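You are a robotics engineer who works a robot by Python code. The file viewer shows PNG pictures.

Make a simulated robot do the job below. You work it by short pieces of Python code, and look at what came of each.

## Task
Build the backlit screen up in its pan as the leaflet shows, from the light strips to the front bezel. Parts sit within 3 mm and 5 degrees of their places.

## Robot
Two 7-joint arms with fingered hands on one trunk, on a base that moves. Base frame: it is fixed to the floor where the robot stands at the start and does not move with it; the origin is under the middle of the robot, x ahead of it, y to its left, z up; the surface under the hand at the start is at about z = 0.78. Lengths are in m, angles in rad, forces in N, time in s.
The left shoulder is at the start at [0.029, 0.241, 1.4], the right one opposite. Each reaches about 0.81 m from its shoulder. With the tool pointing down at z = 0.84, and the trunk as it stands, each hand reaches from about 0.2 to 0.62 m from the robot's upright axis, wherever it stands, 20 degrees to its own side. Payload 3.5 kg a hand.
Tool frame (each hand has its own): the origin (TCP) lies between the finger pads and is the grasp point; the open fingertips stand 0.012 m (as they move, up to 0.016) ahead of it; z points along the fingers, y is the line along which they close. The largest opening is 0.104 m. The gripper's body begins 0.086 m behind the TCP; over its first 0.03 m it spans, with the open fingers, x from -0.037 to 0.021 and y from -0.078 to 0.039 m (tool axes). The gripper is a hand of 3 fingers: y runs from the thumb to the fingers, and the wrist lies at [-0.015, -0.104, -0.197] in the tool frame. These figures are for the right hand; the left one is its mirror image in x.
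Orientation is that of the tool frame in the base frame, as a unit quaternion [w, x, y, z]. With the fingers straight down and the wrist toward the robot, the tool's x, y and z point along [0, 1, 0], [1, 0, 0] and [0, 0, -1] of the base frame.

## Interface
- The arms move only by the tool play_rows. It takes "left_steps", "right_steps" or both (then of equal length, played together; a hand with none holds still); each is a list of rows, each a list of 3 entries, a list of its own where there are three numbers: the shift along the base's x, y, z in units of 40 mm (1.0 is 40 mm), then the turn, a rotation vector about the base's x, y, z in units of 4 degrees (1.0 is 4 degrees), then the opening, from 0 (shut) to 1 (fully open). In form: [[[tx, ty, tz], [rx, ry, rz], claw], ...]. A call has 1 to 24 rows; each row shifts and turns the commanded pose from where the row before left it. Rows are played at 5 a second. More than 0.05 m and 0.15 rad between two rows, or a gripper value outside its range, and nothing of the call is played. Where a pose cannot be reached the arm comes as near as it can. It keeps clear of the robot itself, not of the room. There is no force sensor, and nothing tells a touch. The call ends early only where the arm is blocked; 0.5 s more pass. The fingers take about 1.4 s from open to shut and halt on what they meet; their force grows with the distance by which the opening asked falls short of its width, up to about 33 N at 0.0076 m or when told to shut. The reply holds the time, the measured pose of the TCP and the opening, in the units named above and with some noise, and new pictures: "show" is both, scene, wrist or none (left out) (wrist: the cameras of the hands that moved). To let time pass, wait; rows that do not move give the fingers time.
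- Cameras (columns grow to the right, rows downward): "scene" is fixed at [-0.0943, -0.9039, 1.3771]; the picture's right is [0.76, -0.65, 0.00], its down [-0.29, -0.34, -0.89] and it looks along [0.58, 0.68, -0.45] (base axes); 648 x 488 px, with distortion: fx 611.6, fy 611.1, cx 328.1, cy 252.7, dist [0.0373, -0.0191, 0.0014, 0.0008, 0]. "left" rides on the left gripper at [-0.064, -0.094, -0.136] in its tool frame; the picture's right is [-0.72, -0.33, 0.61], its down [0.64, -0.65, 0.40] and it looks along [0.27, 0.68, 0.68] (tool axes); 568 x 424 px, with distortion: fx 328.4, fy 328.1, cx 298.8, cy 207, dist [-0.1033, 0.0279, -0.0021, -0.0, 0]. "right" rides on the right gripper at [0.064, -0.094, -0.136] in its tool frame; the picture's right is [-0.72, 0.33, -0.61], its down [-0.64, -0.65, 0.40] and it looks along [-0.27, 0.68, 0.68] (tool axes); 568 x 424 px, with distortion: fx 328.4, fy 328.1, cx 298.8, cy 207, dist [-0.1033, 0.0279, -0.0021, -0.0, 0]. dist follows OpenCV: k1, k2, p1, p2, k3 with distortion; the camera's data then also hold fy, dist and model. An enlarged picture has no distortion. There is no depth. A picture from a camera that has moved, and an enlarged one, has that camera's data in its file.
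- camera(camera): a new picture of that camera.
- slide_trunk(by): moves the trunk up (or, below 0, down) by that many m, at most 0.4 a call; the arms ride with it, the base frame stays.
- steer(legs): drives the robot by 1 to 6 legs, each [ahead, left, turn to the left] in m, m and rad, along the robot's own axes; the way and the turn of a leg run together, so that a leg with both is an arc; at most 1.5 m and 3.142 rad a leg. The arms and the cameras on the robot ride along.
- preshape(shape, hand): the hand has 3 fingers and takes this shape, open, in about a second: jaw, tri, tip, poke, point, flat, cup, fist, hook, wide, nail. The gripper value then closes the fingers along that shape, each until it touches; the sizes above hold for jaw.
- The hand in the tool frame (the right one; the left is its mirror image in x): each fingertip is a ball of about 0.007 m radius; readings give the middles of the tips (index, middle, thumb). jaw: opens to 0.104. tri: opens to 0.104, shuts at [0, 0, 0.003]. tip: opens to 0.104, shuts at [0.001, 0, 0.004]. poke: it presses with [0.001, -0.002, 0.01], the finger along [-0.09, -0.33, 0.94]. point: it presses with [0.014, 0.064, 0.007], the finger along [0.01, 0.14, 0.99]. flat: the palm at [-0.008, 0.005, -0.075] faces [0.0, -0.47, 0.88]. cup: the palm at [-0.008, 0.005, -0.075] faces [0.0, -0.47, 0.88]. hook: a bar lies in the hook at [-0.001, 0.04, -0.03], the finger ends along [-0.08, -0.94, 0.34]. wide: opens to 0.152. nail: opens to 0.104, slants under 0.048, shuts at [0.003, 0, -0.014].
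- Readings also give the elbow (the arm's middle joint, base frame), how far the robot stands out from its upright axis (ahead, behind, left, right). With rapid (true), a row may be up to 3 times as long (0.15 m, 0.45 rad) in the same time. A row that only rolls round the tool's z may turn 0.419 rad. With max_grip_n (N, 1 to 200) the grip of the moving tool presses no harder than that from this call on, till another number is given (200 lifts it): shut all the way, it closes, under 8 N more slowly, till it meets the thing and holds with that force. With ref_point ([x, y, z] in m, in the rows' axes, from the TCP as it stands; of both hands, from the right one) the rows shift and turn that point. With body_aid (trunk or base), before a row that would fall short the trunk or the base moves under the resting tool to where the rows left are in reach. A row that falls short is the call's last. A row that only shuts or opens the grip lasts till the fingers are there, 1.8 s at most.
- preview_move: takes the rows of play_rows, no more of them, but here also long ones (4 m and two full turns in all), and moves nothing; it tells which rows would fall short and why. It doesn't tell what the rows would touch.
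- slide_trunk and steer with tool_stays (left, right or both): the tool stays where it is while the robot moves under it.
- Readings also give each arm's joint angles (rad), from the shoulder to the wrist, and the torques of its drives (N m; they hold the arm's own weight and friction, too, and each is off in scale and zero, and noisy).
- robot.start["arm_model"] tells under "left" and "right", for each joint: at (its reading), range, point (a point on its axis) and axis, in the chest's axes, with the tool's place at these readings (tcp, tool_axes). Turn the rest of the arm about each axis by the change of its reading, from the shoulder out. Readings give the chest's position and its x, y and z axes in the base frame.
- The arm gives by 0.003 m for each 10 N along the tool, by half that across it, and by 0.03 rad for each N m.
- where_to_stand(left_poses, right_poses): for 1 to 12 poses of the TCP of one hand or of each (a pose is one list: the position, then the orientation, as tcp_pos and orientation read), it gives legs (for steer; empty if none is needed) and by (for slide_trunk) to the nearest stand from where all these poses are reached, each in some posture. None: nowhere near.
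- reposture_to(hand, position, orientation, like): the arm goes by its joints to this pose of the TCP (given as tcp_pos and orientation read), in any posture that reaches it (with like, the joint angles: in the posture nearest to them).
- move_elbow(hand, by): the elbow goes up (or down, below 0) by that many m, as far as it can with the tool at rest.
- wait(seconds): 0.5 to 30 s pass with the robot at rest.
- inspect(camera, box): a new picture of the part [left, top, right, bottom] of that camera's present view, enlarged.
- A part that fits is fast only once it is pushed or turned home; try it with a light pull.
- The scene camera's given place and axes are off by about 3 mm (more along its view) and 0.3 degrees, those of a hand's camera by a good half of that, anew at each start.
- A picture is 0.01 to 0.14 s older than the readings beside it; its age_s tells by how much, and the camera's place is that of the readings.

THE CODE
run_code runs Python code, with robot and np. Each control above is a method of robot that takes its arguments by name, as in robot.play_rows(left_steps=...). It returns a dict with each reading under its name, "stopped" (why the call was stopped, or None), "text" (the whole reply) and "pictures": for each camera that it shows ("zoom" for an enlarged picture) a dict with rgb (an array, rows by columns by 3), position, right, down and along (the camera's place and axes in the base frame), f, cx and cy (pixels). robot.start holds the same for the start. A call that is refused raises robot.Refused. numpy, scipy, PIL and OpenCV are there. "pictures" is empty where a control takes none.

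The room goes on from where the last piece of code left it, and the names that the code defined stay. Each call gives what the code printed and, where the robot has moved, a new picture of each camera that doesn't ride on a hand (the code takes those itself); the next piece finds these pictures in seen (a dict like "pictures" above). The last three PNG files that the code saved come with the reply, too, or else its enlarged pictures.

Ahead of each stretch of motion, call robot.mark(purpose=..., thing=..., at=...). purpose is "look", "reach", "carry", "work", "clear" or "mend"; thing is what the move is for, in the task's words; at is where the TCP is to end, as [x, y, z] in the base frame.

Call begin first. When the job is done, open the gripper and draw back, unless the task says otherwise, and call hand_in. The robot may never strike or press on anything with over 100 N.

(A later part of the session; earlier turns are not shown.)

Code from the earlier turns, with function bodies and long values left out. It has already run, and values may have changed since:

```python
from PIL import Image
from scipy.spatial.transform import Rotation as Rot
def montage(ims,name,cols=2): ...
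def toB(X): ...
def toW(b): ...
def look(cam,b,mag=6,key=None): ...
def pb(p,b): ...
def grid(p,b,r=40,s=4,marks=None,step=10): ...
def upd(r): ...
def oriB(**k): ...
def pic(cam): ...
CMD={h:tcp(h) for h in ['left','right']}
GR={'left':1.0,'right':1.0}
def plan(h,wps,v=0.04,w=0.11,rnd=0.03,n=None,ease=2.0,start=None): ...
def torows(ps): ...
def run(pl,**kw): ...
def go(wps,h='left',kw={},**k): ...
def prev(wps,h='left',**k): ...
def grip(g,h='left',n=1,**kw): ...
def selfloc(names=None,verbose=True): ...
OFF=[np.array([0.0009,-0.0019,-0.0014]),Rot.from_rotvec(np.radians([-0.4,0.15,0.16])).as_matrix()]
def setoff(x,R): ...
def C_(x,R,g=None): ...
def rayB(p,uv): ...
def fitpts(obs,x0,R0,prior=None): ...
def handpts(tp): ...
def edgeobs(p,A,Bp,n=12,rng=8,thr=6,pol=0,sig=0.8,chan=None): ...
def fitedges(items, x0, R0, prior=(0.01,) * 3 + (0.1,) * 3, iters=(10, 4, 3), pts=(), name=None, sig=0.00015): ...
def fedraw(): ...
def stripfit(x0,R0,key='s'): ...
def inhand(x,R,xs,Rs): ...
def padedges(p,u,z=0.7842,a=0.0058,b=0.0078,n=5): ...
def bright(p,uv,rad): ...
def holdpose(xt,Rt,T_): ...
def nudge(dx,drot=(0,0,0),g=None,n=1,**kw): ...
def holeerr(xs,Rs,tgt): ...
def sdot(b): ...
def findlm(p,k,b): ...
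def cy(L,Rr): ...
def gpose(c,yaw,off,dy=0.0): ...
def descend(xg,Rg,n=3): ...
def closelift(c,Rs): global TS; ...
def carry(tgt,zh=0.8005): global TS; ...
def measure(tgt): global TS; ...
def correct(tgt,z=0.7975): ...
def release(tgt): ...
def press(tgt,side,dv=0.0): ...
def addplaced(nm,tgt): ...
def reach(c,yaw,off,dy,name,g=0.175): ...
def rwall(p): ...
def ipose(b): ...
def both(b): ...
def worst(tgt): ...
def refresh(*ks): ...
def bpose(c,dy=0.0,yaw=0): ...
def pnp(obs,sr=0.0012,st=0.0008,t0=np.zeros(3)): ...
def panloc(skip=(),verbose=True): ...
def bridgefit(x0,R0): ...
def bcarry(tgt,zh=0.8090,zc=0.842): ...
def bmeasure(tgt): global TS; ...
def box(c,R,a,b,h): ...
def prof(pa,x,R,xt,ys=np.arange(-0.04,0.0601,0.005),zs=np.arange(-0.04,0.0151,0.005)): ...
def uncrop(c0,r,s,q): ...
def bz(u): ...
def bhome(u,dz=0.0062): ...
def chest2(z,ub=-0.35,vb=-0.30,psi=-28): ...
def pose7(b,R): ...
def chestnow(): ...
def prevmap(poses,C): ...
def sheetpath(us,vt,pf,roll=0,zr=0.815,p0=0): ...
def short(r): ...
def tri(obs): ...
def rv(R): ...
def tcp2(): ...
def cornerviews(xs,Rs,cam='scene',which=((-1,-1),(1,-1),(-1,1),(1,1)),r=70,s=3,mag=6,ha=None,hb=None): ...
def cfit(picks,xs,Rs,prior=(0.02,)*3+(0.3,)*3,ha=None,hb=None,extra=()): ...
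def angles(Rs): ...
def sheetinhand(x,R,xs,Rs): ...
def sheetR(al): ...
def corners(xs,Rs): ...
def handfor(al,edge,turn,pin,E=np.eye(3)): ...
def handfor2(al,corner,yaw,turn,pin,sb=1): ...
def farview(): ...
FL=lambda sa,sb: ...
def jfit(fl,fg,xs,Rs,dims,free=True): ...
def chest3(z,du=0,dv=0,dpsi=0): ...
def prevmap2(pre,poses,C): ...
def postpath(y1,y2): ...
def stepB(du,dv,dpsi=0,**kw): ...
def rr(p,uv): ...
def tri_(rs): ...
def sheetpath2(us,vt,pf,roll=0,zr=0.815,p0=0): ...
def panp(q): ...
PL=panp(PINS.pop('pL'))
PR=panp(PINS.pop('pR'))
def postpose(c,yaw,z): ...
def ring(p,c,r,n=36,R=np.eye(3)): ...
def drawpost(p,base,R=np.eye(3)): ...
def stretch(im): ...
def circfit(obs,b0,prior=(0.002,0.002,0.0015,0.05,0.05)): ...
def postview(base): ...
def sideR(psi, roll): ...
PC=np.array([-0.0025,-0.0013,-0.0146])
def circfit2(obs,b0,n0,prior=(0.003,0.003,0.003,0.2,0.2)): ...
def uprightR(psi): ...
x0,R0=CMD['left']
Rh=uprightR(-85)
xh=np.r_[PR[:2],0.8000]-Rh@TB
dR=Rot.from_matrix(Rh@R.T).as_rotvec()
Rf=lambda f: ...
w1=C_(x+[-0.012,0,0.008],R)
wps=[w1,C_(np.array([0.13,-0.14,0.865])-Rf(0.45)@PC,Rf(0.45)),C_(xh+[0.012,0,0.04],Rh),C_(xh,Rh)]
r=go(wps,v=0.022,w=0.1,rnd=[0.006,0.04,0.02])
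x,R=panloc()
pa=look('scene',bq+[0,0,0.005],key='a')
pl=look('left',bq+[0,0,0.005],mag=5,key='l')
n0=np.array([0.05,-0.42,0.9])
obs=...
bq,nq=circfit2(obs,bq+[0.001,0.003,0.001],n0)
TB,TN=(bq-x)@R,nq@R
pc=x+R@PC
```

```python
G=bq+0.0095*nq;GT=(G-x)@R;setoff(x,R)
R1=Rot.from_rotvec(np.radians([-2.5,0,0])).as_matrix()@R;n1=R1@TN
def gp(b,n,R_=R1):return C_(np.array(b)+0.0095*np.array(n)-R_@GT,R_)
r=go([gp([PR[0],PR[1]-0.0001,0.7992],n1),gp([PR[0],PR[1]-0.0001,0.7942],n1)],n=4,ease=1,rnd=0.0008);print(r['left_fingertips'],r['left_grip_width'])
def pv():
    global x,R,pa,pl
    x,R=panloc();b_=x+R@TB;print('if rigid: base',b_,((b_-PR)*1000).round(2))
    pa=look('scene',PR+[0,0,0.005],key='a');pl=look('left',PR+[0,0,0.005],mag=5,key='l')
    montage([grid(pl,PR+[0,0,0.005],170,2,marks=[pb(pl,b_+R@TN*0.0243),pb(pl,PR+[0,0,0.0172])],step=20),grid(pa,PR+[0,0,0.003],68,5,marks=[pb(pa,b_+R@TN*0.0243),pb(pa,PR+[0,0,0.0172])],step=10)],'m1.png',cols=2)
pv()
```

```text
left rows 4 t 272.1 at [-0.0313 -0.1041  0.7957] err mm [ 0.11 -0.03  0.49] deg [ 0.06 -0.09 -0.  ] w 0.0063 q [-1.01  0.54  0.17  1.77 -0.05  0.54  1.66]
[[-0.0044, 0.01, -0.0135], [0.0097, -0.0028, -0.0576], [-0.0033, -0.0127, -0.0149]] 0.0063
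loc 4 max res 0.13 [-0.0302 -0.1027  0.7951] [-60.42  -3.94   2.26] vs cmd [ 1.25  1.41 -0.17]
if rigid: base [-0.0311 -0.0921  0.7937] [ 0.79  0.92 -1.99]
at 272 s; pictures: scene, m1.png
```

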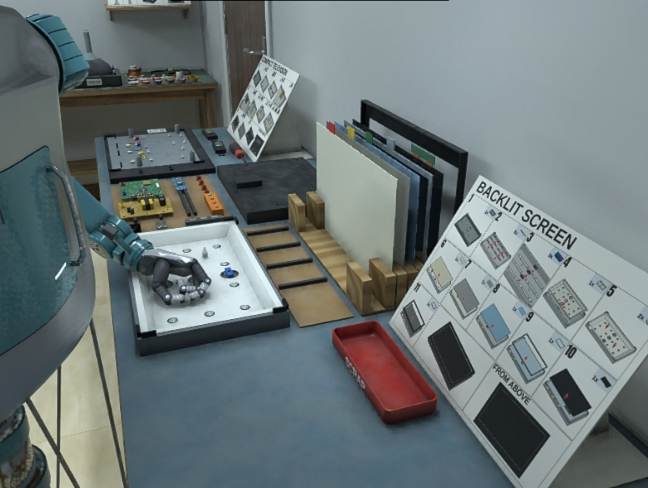

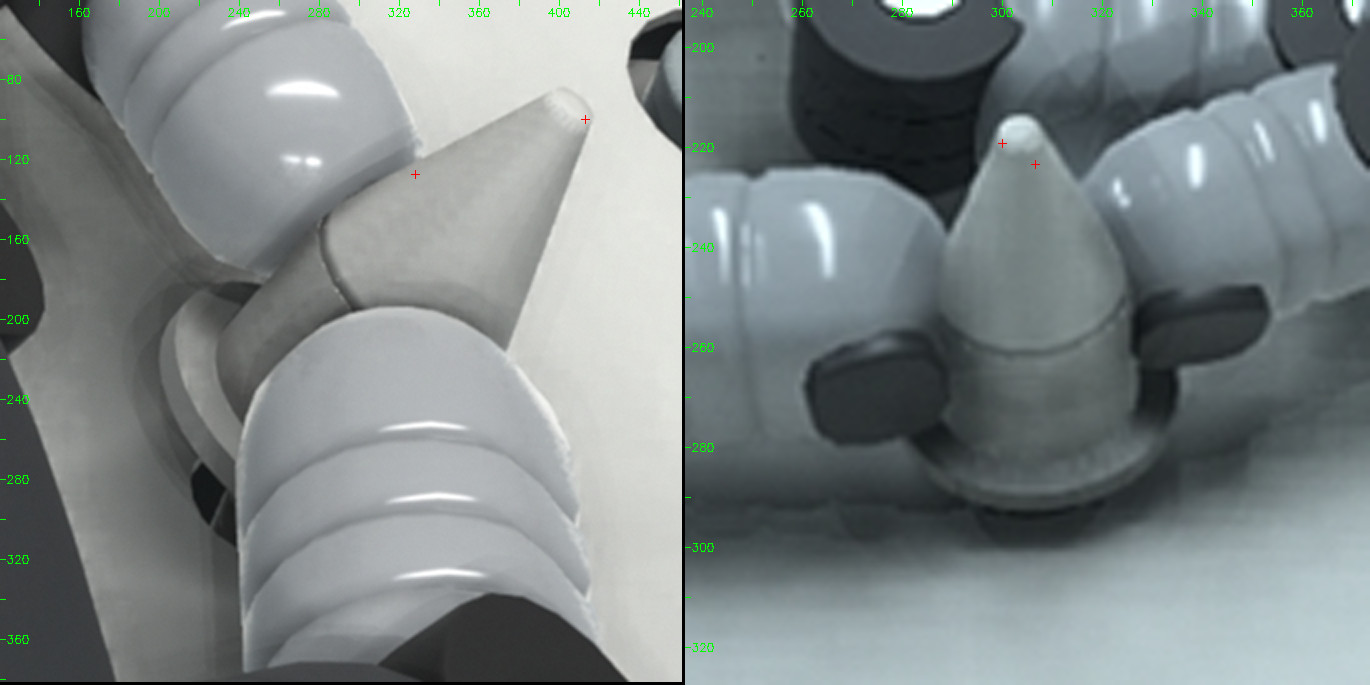

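```python
x0,R0=CMD['left']
r=run({'left':[(x0,R0,0.0)]+[(x0+d,R0,0.0) for d in([-0.0002,0.0003,-0.001],[-0.0003,0.0015,-0.0016],[-0.0003,0.0026,-0.0022],[-0.0003,0.0032,-0.0028])]});print(r['left_fingertips'],r['left_grip_width'])
pv()
```

```text
left rows 4 t 273.0 at [-0.0295 -0.1017  0.7928] err mm [ 2.22 -0.87  0.37] deg [ 0.04 -0.17  0.15] w 0.0062 q [-1.    0.54  0.17  1.76 -0.05  0.55  1.66]
[[-0.0044, 0.01, -0.0135], [0.0097, -0.0028, -0.0576], [-0.0033, -0.0127, -0.0149]] 0.0062
loc 4 max res 0.18 [-0.0298 -0.1009  0.7925] [-60.41  -4.08   2.29] vs cmd [ 1.96 -0.04  0.04]
if rigid: base [-0.0307 -0.0903  0.7911] [ 1.18  2.68 -4.58]
at 273 s; pictures: scene, m1.png
```

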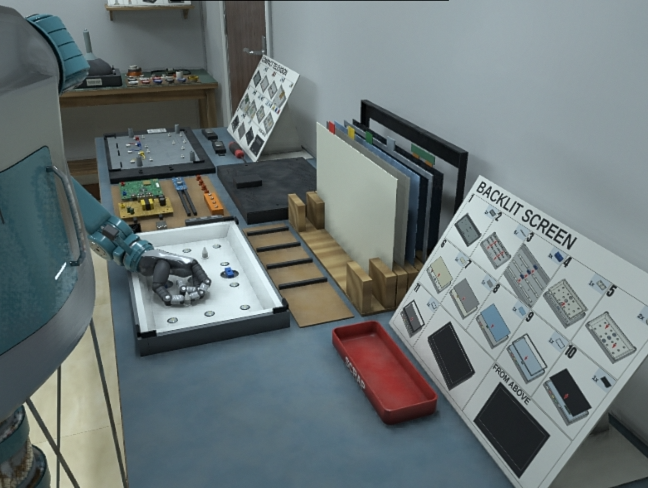

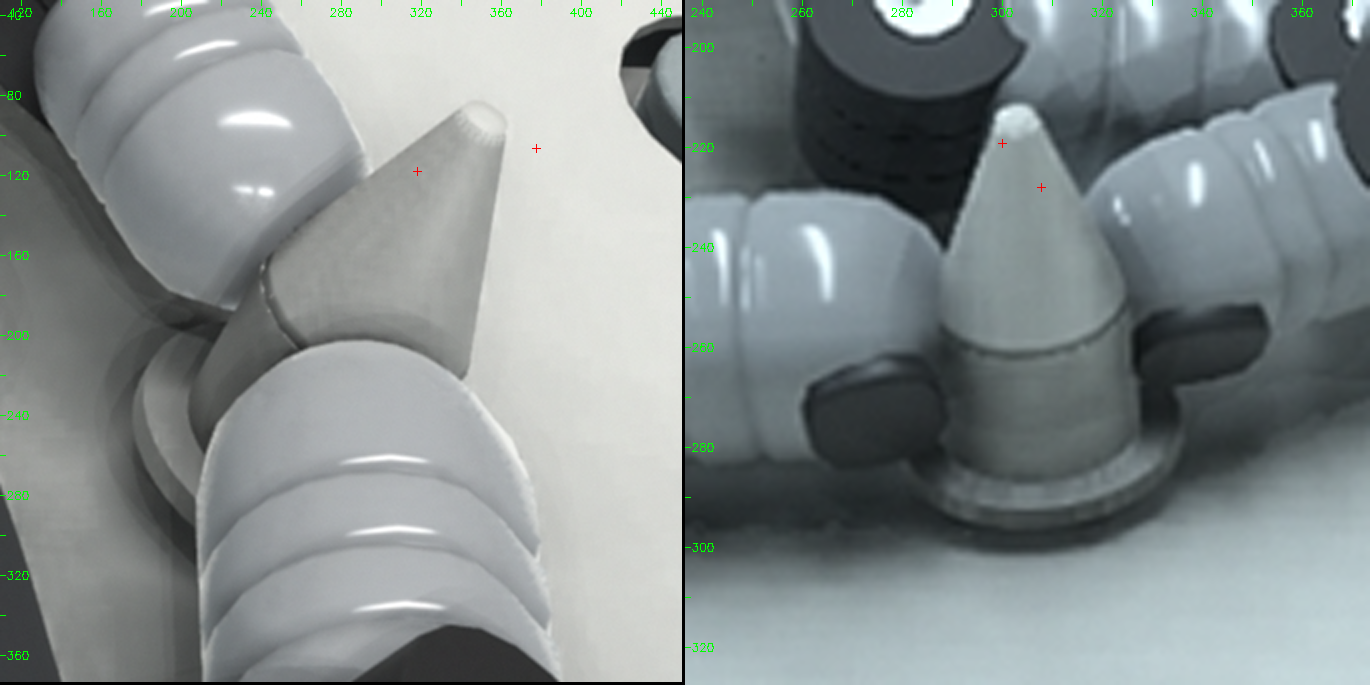

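```python
pv()
ps_=pic('scene');Image.fromarray(ps_['rgb']).resize((1296,976),Image.LANCZOS).save('m2.png')
Image.fromarray(pic('left')['rgb']).resize((1136,848),Image.LANCZOS).save('m3.png')
print(PR,PL,TB,TN)
```

```text
loc 4 max res 0.18 [-0.0298 -0.1009  0.7925] [-60.41  -4.08   2.29] vs cmd [ 1.96 -0.04  0.03]
if rigid: base [-0.0307 -0.0903  0.7911] [ 1.18  2.68 -4.58]
[-0.0319 -0.093   0.7957] [0.0329 0.0909 0.7957] [ 0.0064 -0.0003 -0.0086] [-0.9944  0.0179 -0.1039]
at 273 s; pictures: m1.png, m2.png, m3.png
```

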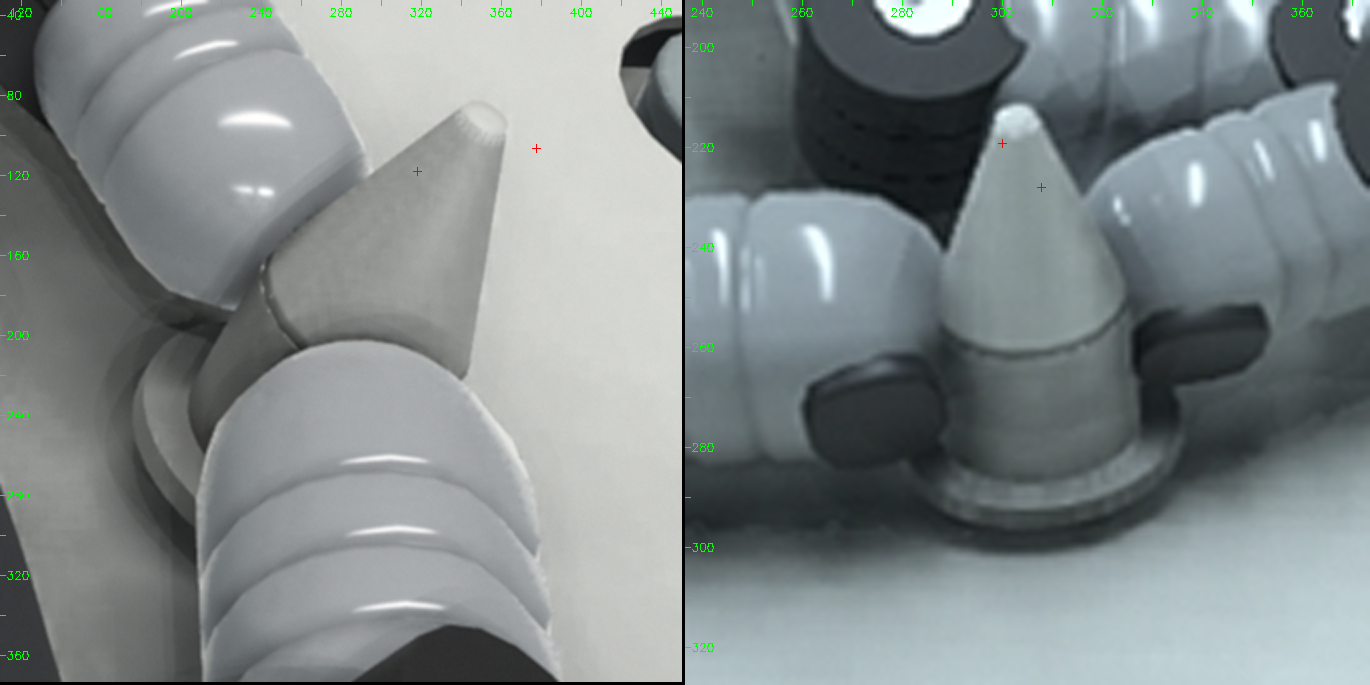

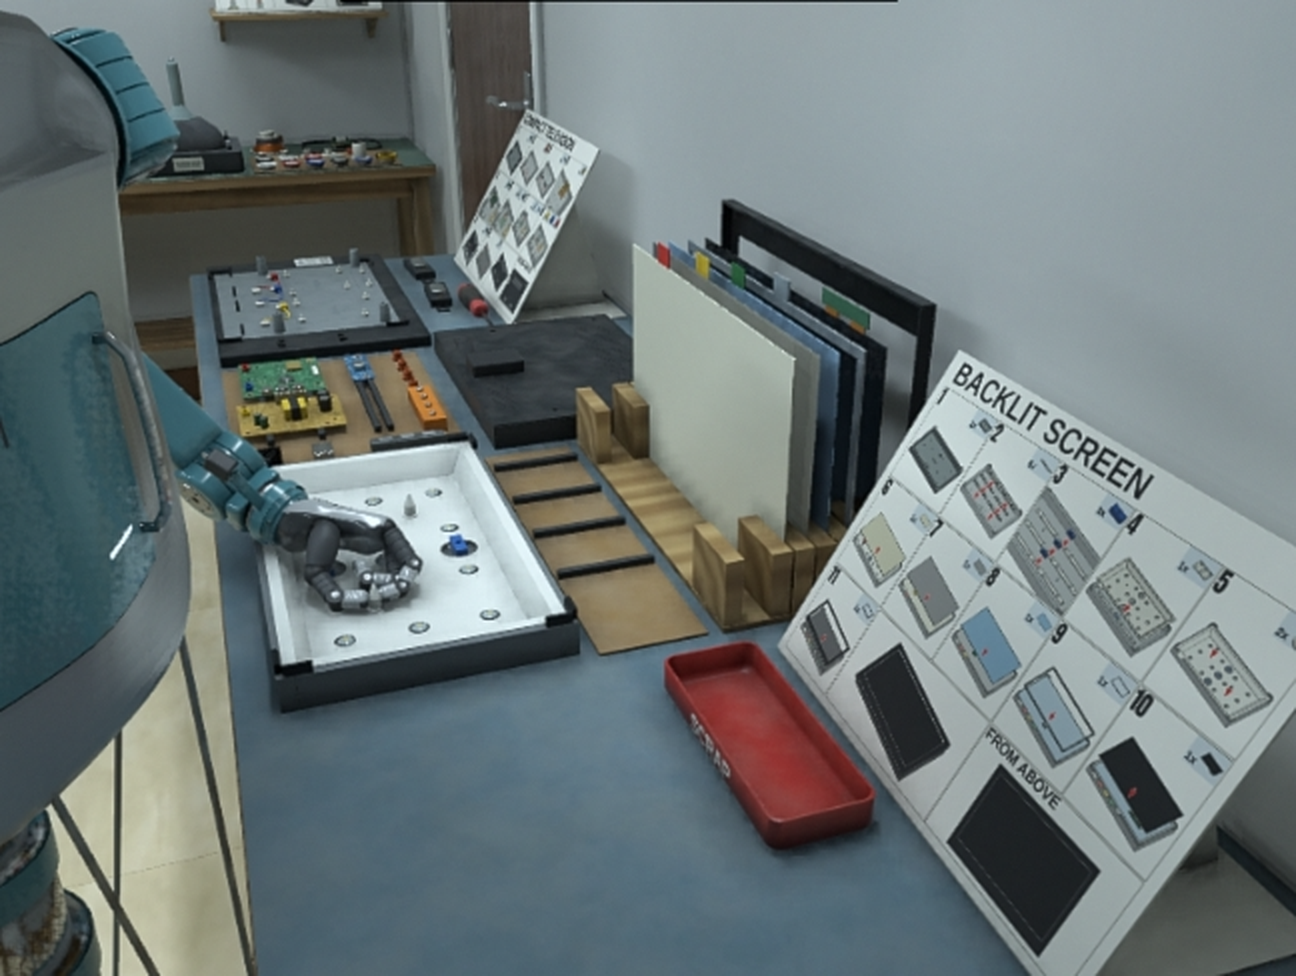

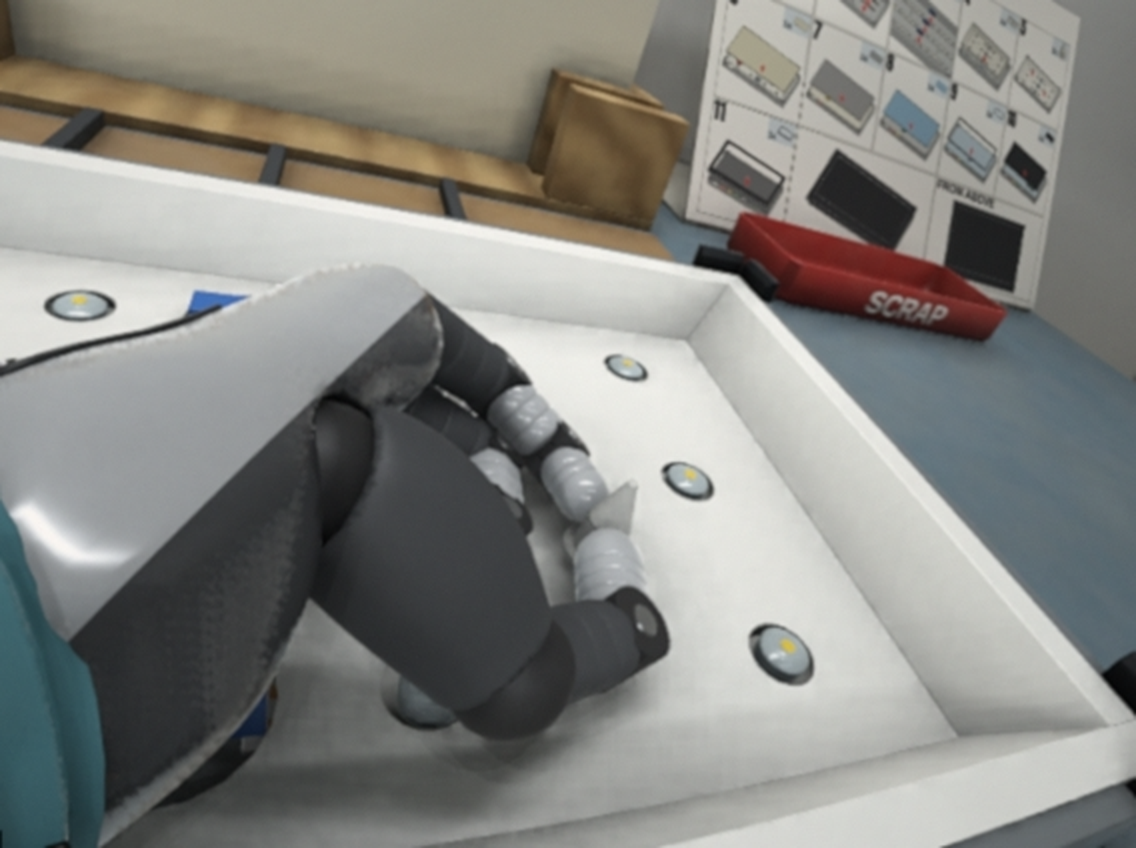

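```python
T,e=tri([(pl,(351.5,92.5)),(pa,(303,214))]);print(T,e,((T-[PR[0],PR[1],0.7886])*1000).round(1))
x,R=tcp2();print(x,R)
yaw2=-55
xg,Rg=postpose(PR,yaw2,0.84);print(xg,Rg)
prev([(CMD['left'][0]+[0,0.003,0.02],None,0.25),(xg,Rg,0.25)])
```

```text
[-0.0312 -0.0957  0.8161] 0.20893868271520402 [ 0.7 -2.7 27.5]
[-0.0298 -0.1015  0.7928] [[ 0.0004  0.997   0.0776]
 [ 0.494   0.0673 -0.8669]
 [-0.8695  0.0387 -0.4924]]
[-0.0342 -0.0932  0.84  ] [[ 0.8192  0.5735  0.01  ]
 [ 0.5736 -0.819  -0.0143]
 [ 0.      0.0175 -0.9998]]
16 every row is in reach
left fingertips at the last pose, as now bent (base frame): [[0.343, -0.01, 0.854], [0.352, 0.005, 0.897], [0.338, 0.011, 0.855]]
at 273 s; pictures: scene
```

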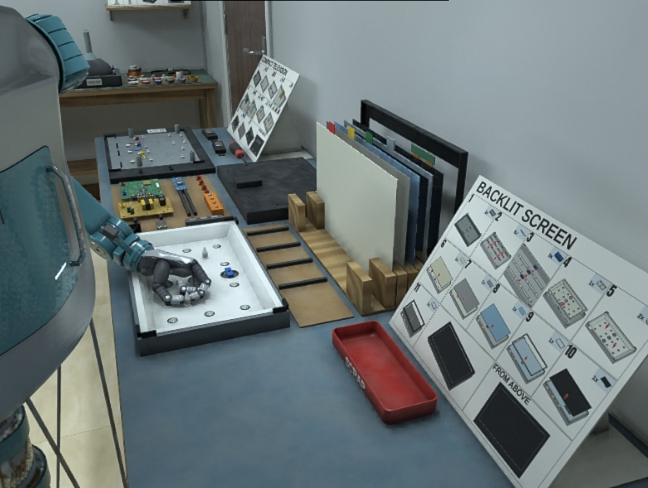

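```python
robot.mark(purpose='mend',thing='second post',at=[float(t) for t in toW(xg)])
x0,R0=CMD['left']
r=go([(x0+[0,0.0012,-0.0003],None,None)],n=1)
r=grip(0.22)
pv()
```

```text
left rows 1 t 273.3 at [-0.0294 -0.1011  0.792 ] err mm [ 2.26 -1.4  -0.1 ] deg [-0.11 -0.19  0.07] w 0.0057 q [-1.    0.54  0.17  1.75 -0.04  0.56  1.66]
left rows 1 t 274.8 at [-0.0294 -0.0994  0.7918] err mm [ 2.34  0.24 -0.31] deg [ 0.02 -0.17  0.11] w 0.0229 q [-1.    0.55  0.17  1.75 -0.04  0.56  1.66]
loc 4 max res 0.19 [-0.0293 -0.098   0.792 ] [-60.4   -4.05   2.25] vs cmd [ 2.41  1.7  -0.18]
if rigid: base [-0.0302 -0.0874  0.7906] [ 1.64  5.61 -5.1 ]
at 275 s; pictures: scene, m1.png
```

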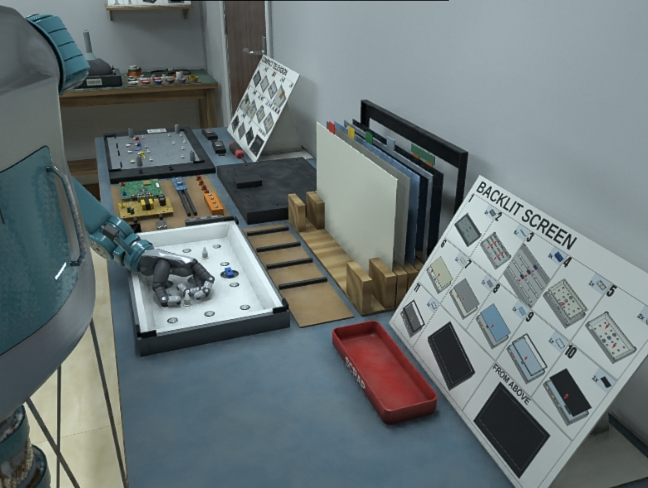

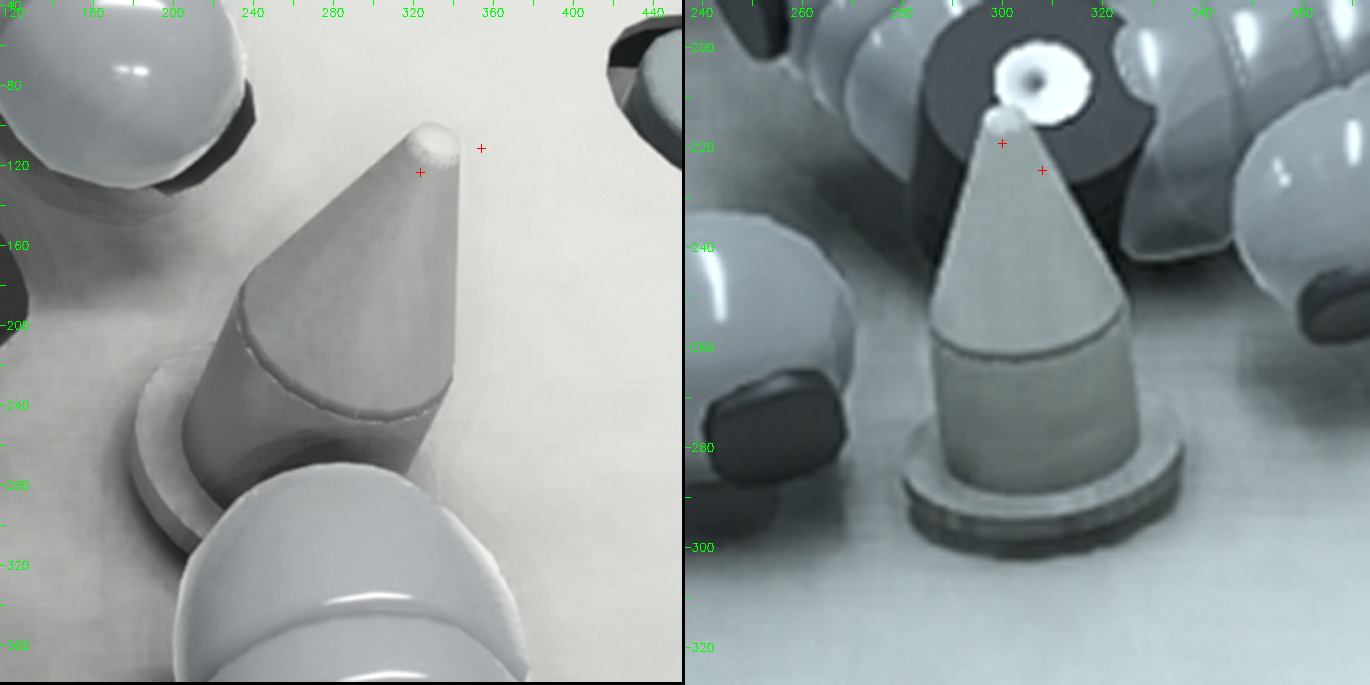

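```python
T,e=tri([(pl,(330,111)),(pa,(301,214.5))]);print(T,e,((T-[PR[0],PR[1],0.7886])*1000).round(1))
xg,Rg=postpose(PR,-55,0.845)
robot.mark(purpose='reach',thing='second post',at=[float(t) for t in toW(postpose(PR,-55,0.8045)[0])])
x0,R0=CMD['left']
r=go([(x0+[0,0.002,0.038],None,0.3),(xg,Rg,0.5)],rnd=0.012)
r=upd(robot.preshape(shape='jaw',hand='left'));GR['left']=1.0
print(r['left_grip_width'],r['left_shape'])
x,R=panloc();setoff(x,R)
base=np.array([PR[0],PR[1],0.7886]);postview(base)
```

```text
[-0.0316 -0.0931  0.8145] 0.23142598265138456 [ 0.3 -0.1 25.9]
left rows 16 t 278.8 at [-0.0318 -0.0924  0.8448] err mm [ 2.38  0.76 -0.16] deg [-0.19  0.03  0.15] w 0.0509 q [-1.01  0.39  0.59  2.42 -2.04  0.89  2.45]
0.0944 jaw
loc 4 max res 0.32 [-0.0328 -0.0915  0.8446] [ -0.7   -1.05 -54.91] vs cmd [ 1.41  1.68 -0.43]
at 280 s; pictures: scene, m1.png
```

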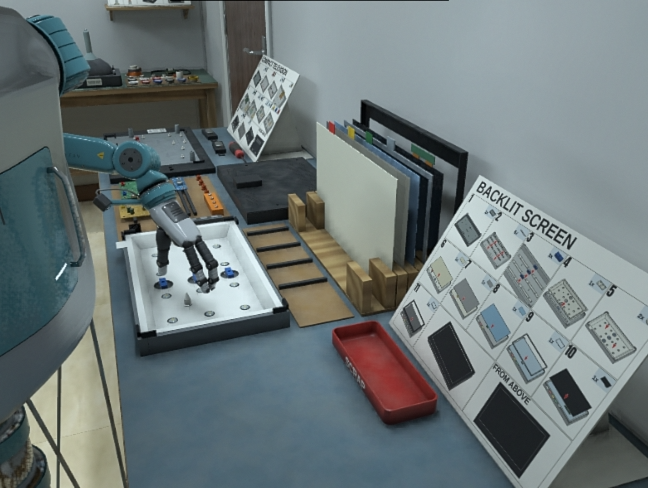

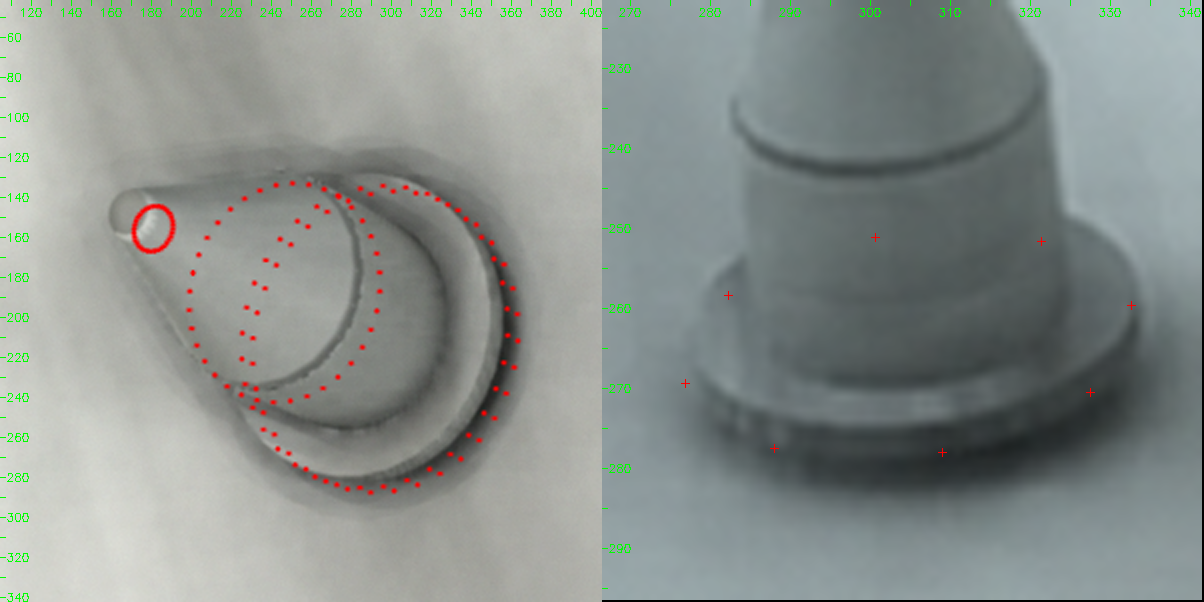

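```python
cP=np.array([-0.0317,-0.0930,0])
xg,Rg=postpose(cP,-55,0.8052)
r=go([C_(xg+[0,0,0.02],Rg,0.3),C_(xg+[0,0,0.0005],Rg,0.22)],n=6,rnd=0.005)
x,R=panloc();print(((x-xg)*1000).round(2),r['left_grip_width'],r['left_fingertips'])
postview(base)
```

```text
left rows 6 t 281.5 at [-0.0354 -0.0947  0.8056] err mm [ 0.07  0.18 -0.52] deg [-0.07 -0.21  0.24] w 0.0277 q [-0.92  0.3   0.51  2.31 -2.08  0.89  2.33]
loc 4 max res 0.24 [-0.0349 -0.0933  0.8045] [ -0.18  -1.05 -54.93] vs cmd [ 0.56  1.51 -1.66]
[-0.85 -0.17 -0.74] 0.0277 [[-0.0059, 0.0195, 0.0046], [0.0109, 0.0198, 0.004], [-0.0002, -0.0252, 0.0036]]
at 282 s; pictures: scene, m1.png
```

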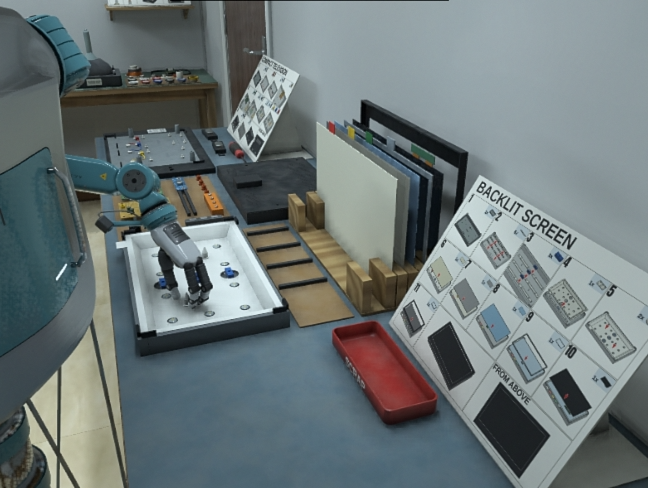

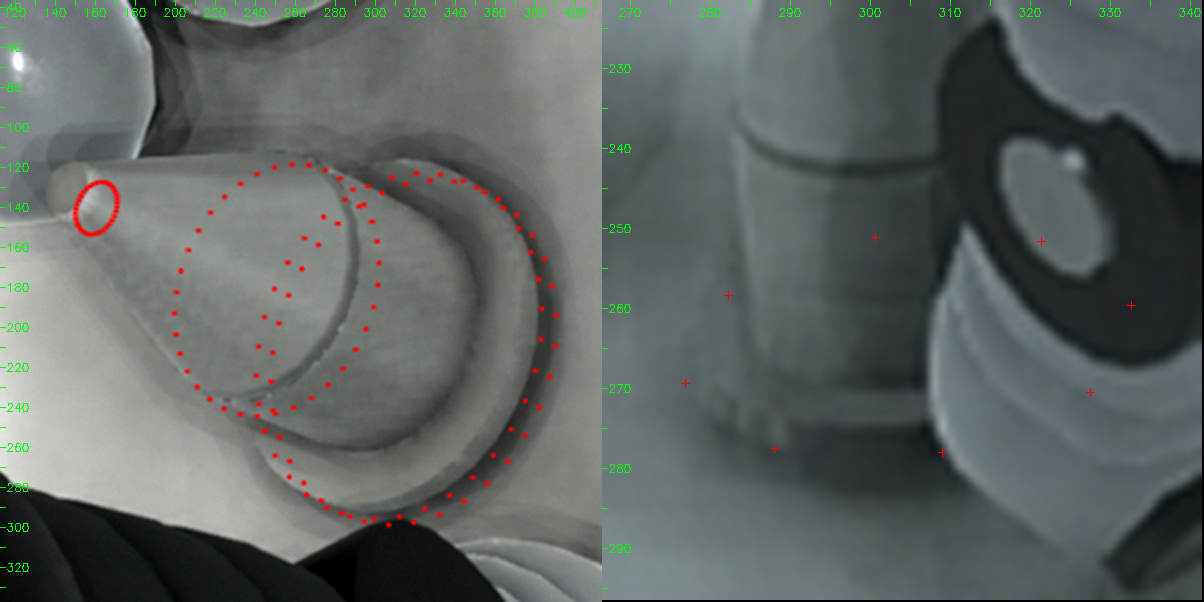

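```python
robot.mark(purpose='work',thing='second post',at=[float(t) for t in toW(xg-[0,0,0.0014])])
r=nudge([0.0007,0.0001,0.0005],g=0.14,n=1,max_grip_n=12)
r=grip(0.0,max_grip_n=12)
x,R=panloc();zc=x[2]
r=nudge([0,0,-0.006],n=3)
x,R=panloc();print('down mm',(x[2]-zc)*1000,r['left_grip_width'])
postview(base)
```

```text
left rows 1 t 282.6 at [-0.0334 -0.0955  0.8049] err mm [ 1.34 -0.7  -1.7 ] deg [-0.23 -0.27  0.22] w 0.0134 q [-0.92  0.3   0.51  2.31 -2.09  0.9   2.33]
left rows 1 t 283.5 at [-0.0332 -0.0949  0.8051] err mm [ 1.52 -0.11 -1.51] deg [-0.24 -0.26  0.22] w 0.0049 q [-0.92  0.3   0.51  2.31 -2.08  0.9   2.33]
loc 4 max res 0.2 [-0.0338 -0.0932  0.8048] [ -0.32  -1.16 -54.95] vs cmd [ 0.94  1.57 -1.82]
left rows 3 t 284.5 at [-0.0338 -0.0951  0.8005] err mm [ 0.92 -0.32 -0.1 ] deg [-0.14 -0.35  0.13] w 0.0047 q [-0.92  0.3   0.5   2.3  -2.08  0.89  2.32]
loc 4 max res 0.22 [-0.0344 -0.0931  0.8013] [ -0.18  -1.2  -55.  ] vs cmd [0.3  1.68 0.65]
down mm -3.5378105947383442 0.0047
at 285 s; pictures: scene, m1.png
```

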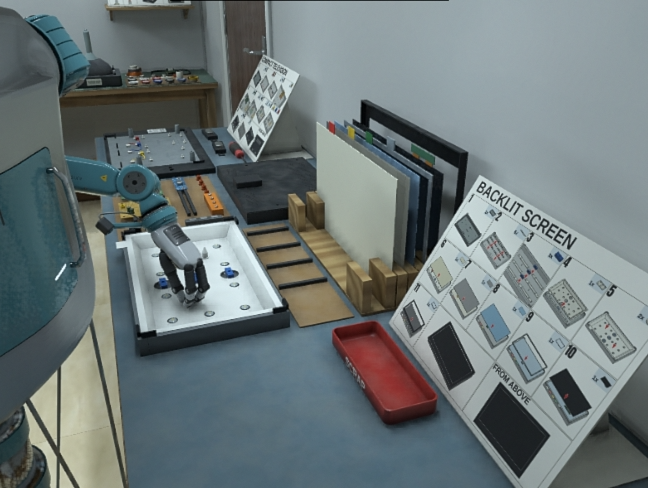

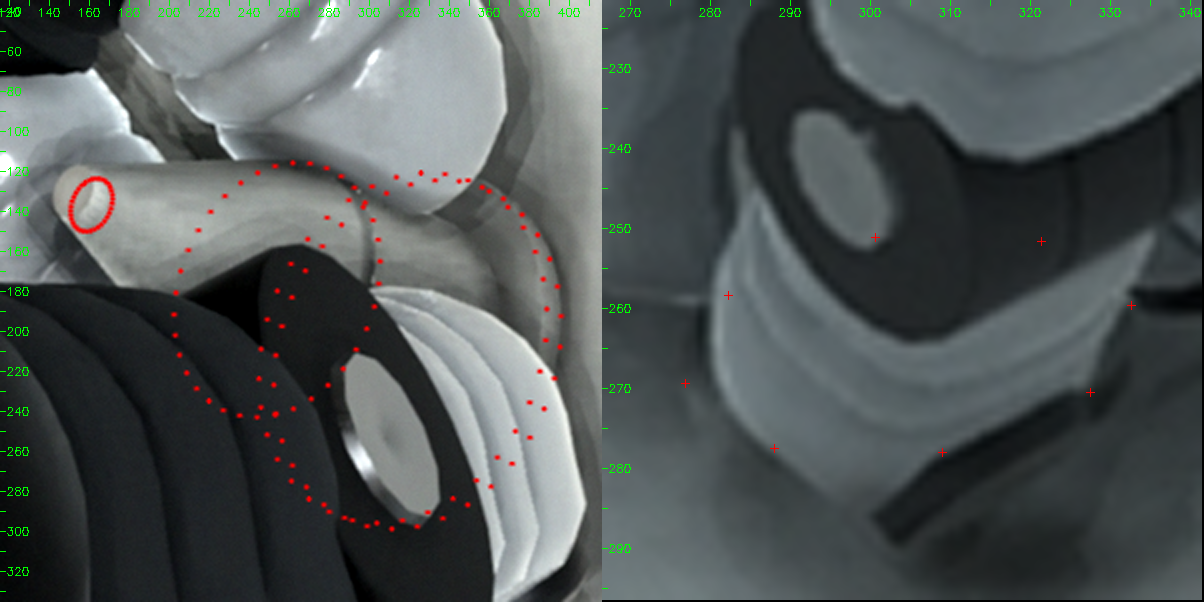

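```python
robot.mark(purpose='work',thing='second post',at=[float(t) for t in toW(xg+[0,0,0.0015])])
r=nudge([0,0,0.002],n=1,max_grip_n=2)
r=nudge([0,0,0.0058],n=3)
x,R=panloc();print(r['left_grip_width'])
postview(base)
```

```text
left rows 1 t 285.2 at [-0.0336 -0.0945  0.8021] err mm [ 1.12  0.25 -0.55] deg [-0.07 -0.19  0.2 ] w 0.0047 q [-0.92  0.3   0.5   2.3  -2.09  0.89  2.33]
left rows 3 t 286.2 at [-0.0338 -0.0947  0.8072] err mm [ 0.91  0.06 -1.2 ] deg [-0.13 -0.25  0.24] w 0.0036 q [-0.93  0.3   0.52  2.32 -2.08  0.9   2.33]
loc 4 max res 0.23 [-0.0345 -0.0932  0.8072] [ -0.23  -1.1  -54.92] vs cmd [ 0.26  1.59 -1.22]
0.0036
at 286 s; pictures: scene, m1.png
```

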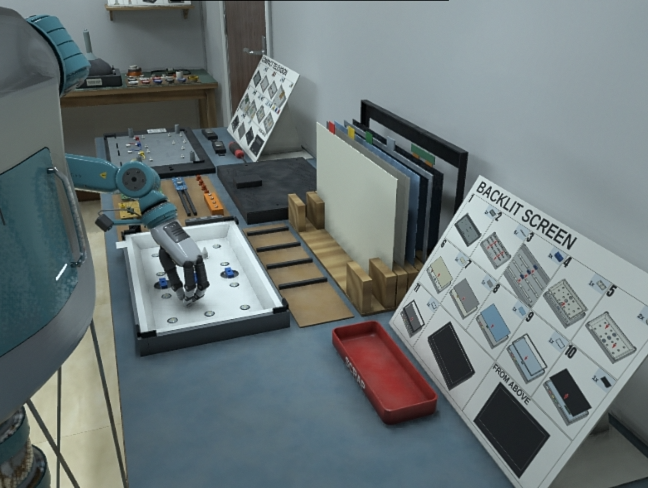

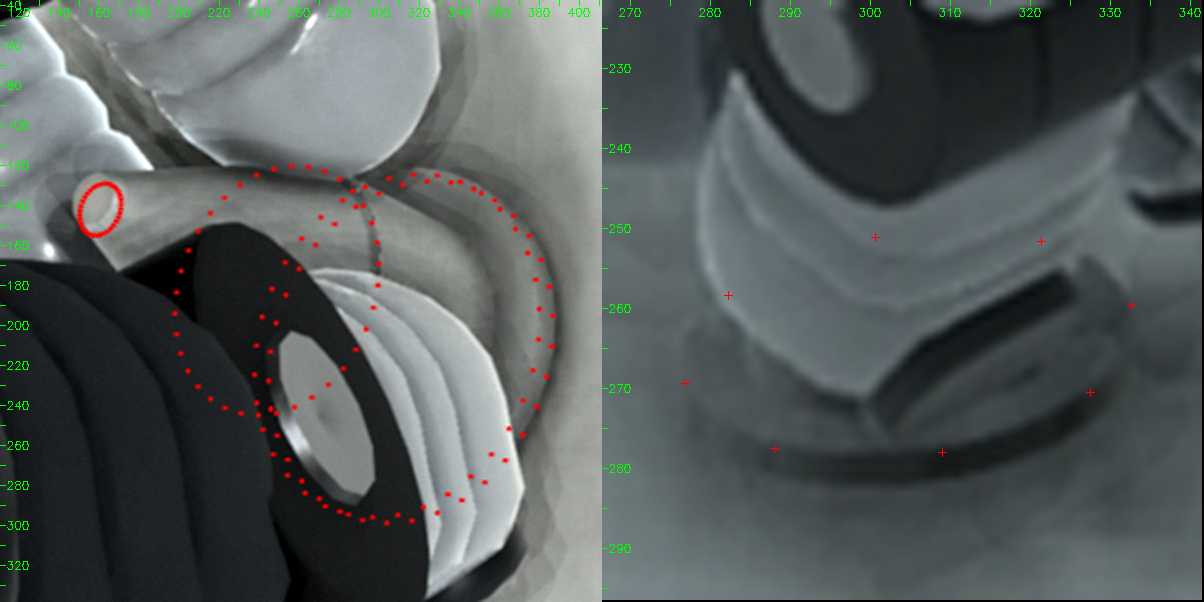

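```python
for pf in (58,62,66,70):
    ps=sheetpath2(0.3265,0.110,pf)
    r_=prevmap2([([-0.03,-0.09,0.86],oriB(yaw=-50)),([0.08,0.0,0.98],oriB(yaw=-20))],ps,chestnow())
    print(pf,r_['text'][:400])
pa=look('scene',[0.37,0.0,1.04],mag=3,key='a');Image.fromarray(pa['rgb']).resize((1296,976),Image.LANCZOS).save('m1.png')
```

```text
58 left hand would fall short: row 6, 11, 12, 13 (row 6: joint 6, 7 at its end (1 is at the shoulder); short by 0.012 m and 0.017 rad; another posture of the arm reaches the last pose; with body_aid the robot looks for a place from which the rows are in reach)
left fingertips at the last pose, as now bent (base frame): [[0.304, 0.225, 0.82], [0.309, 0.241, 0.819], [0.295, 0.235, 0.804]]
62 left hand would fall short: row 6, 11, 12, 13 (row 6: joint 6, 7 at its end (1 is at the shoulder); short by 0.012 m and 0.017 rad; another posture of the arm reaches the last pose; with body_aid the robot looks for a place from which the rows are in reach)
left fingertips at the last pose, as now bent (base frame): [[0.304, 0.225, 0.821], [0.309, 0.241, 0.819], [0.296, 0.234, 0.804]]
66 left hand would fall short: row 6, 11, 12, 13 (row 6: joint 6, 7 at its end (1 is at the shoulder); short by 0.012 m and 0.017 rad; another posture of the arm reaches the last pose; with body_aid the robot looks for a place from which the rows are in reach)
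left fingertips at the last pose, as now bent (base frame): [[0.303, 0.225, 0.821], [0.309, 0.242, 0.819], [0.297, 0.234, 0.803]]
70 left hand would fall short: row 6, 11, 12, 13 (row 6: joint 6, 7 at its end (1 is at the shoulder); short by 0.012 m and 0.017 rad; another posture of the arm reaches the last pose; with body_aid the robot looks for a place from which the rows are in reach)
left fingertips at the last pose, as now bent (base frame): [[0.303, 0.226, 0.822], [0.308, 0.242, 0.82], [0.298, 0.234, 0.803]]
at 286 s; pictures: scene, m1.png
```

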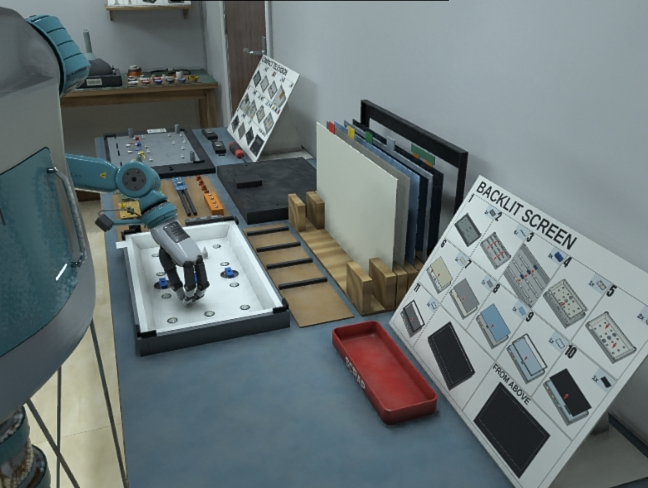

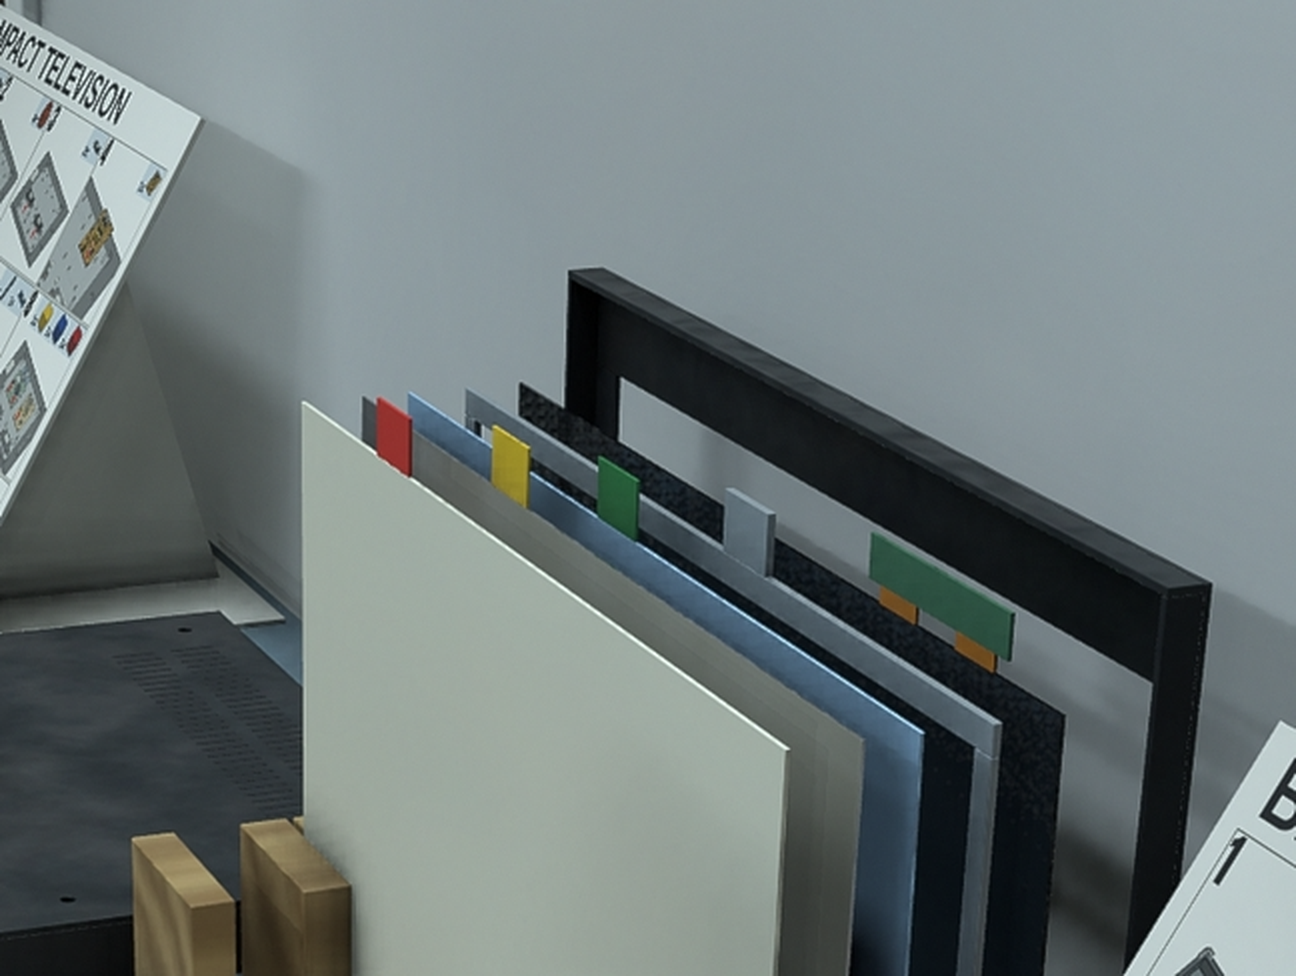

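```python
x0,R0=CMD['left']
for yaw,xx in ((45,[-0.22,0.12,0.90]),(35,[-0.22,0.12,0.90]),(45,[-0.20,0.14,0.88])):
    wps=[(x0+[0,0,0.002],None,0.3),(x0+[0,0,0.07],None,0.5),(np.array(xx),oriB(yaw=yaw),1.0)]
    prev(wps,rnd=[0.001,0.04])
print(toB([0,0,0]))
```

```text
20 left hand would fall short: row 3, 4, 5, 6, 8, 14, 15, 16, 17, 18, 19, 20 (row 3: joint 4 at its end (1 is at the shoulder); short by 0.008 m and 0.017 rad; another posture of the arm reaches the last pose; with body_aid the robot looks for a place from which the rows are in reach)
left fingertips at the last pose, as now bent (base frame): [[0.256, 0.263, 0.896], [0.247, 0.278, 0.896], [0.235, 0.26, 0.897]]
18 left hand would fall short: row 3, 4, 5, 7, 12, 13, 14, 15, 16, 17, 18 (row 3: joint 4 at its end (1 is at the shoulder); short by 0.009 m and 0.017 rad; another posture of the arm reaches the last pose; with body_aid the robot looks for a place from which the rows are in reach)
left fingertips at the last pose, as now bent (base frame): [[0.255, 0.26, 0.896], [0.249, 0.276, 0.896], [0.235, 0.261, 0.897]]
20 left hand would fall short: row 3, 4, 12, 13, 14, 15, 16, 17, 18, 19, 20 (row 3: joint 4 at its end (1 is at the shoulder); short by 0.006 m and 0.017 rad; another posture of the arm reaches the last pose; with body_aid the robot looks for a place from which the rows are in reach)
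left fingertips at the last pose, as now bent (base frame): [[0.283, 0.275, 0.876], [0.274, 0.289, 0.876], [0.262, 0.272, 0.877]]
[-0.3557 -0.2123  0.    ]
at 286 s; pictures: scene
```

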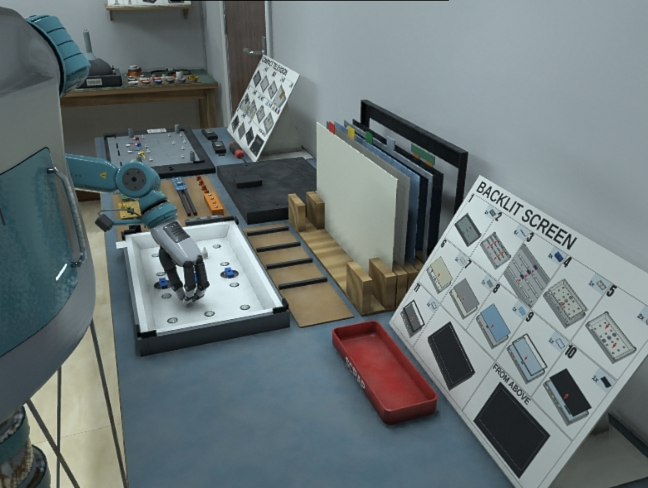

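```python
def pvs(wps,h='left',**k):
    ps=plan(h,wps,**k)
    if len(ps)>25: ps=plan(h,wps,**{**k,'n':24})
    r=robot.preview_move(**{h+'_steps':torows(ps)});return len(ps)-1,r['text'].split('\n')[0][:150]
for yaw in (0,20,35):
  for xx in ([-0.22,0.20,0.85],[-0.22,0.26,0.85],[-0.20,0.26,0.90]):
    for pit in (0,):
        wps=[(x0+[0,0,0.002],None,0.3),(x0+[0,0,0.04],None,0.5),(np.array([0.0,0.05,0.86]),oriB(yaw=-30),0.8),(np.array(xx),oriB(yaw=yaw,pitch=pit),1.0)]
        print(yaw,xx,pit,pvs(wps,rnd=[0.001,0.02,0.06]))
```

```text
0 [-0.22, 0.2, 0.85] 0 (14, 'every row is in reach')
0 [-0.22, 0.26, 0.85] 0 (15, 'every row is in reach')
0 [-0.2, 0.26, 0.9] 0 (14, 'every row is in reach')
20 [-0.22, 0.2, 0.85] 0 (15, 'every row is in reach')
20 [-0.22, 0.26, 0.85] 0 (15, 'every row is in reach')
20 [-0.2, 0.26, 0.9] 0 (15, 'every row is in reach')
35 [-0.22, 0.2, 0.85] 0 (18, 'every row is in reach')
35 [-0.22, 0.26, 0.85] 0 (18, 'every row is in reach')
35 [-0.2, 0.26, 0.9] 0 (18, 'every row is in reach')
at 286 s; pictures: scene
```

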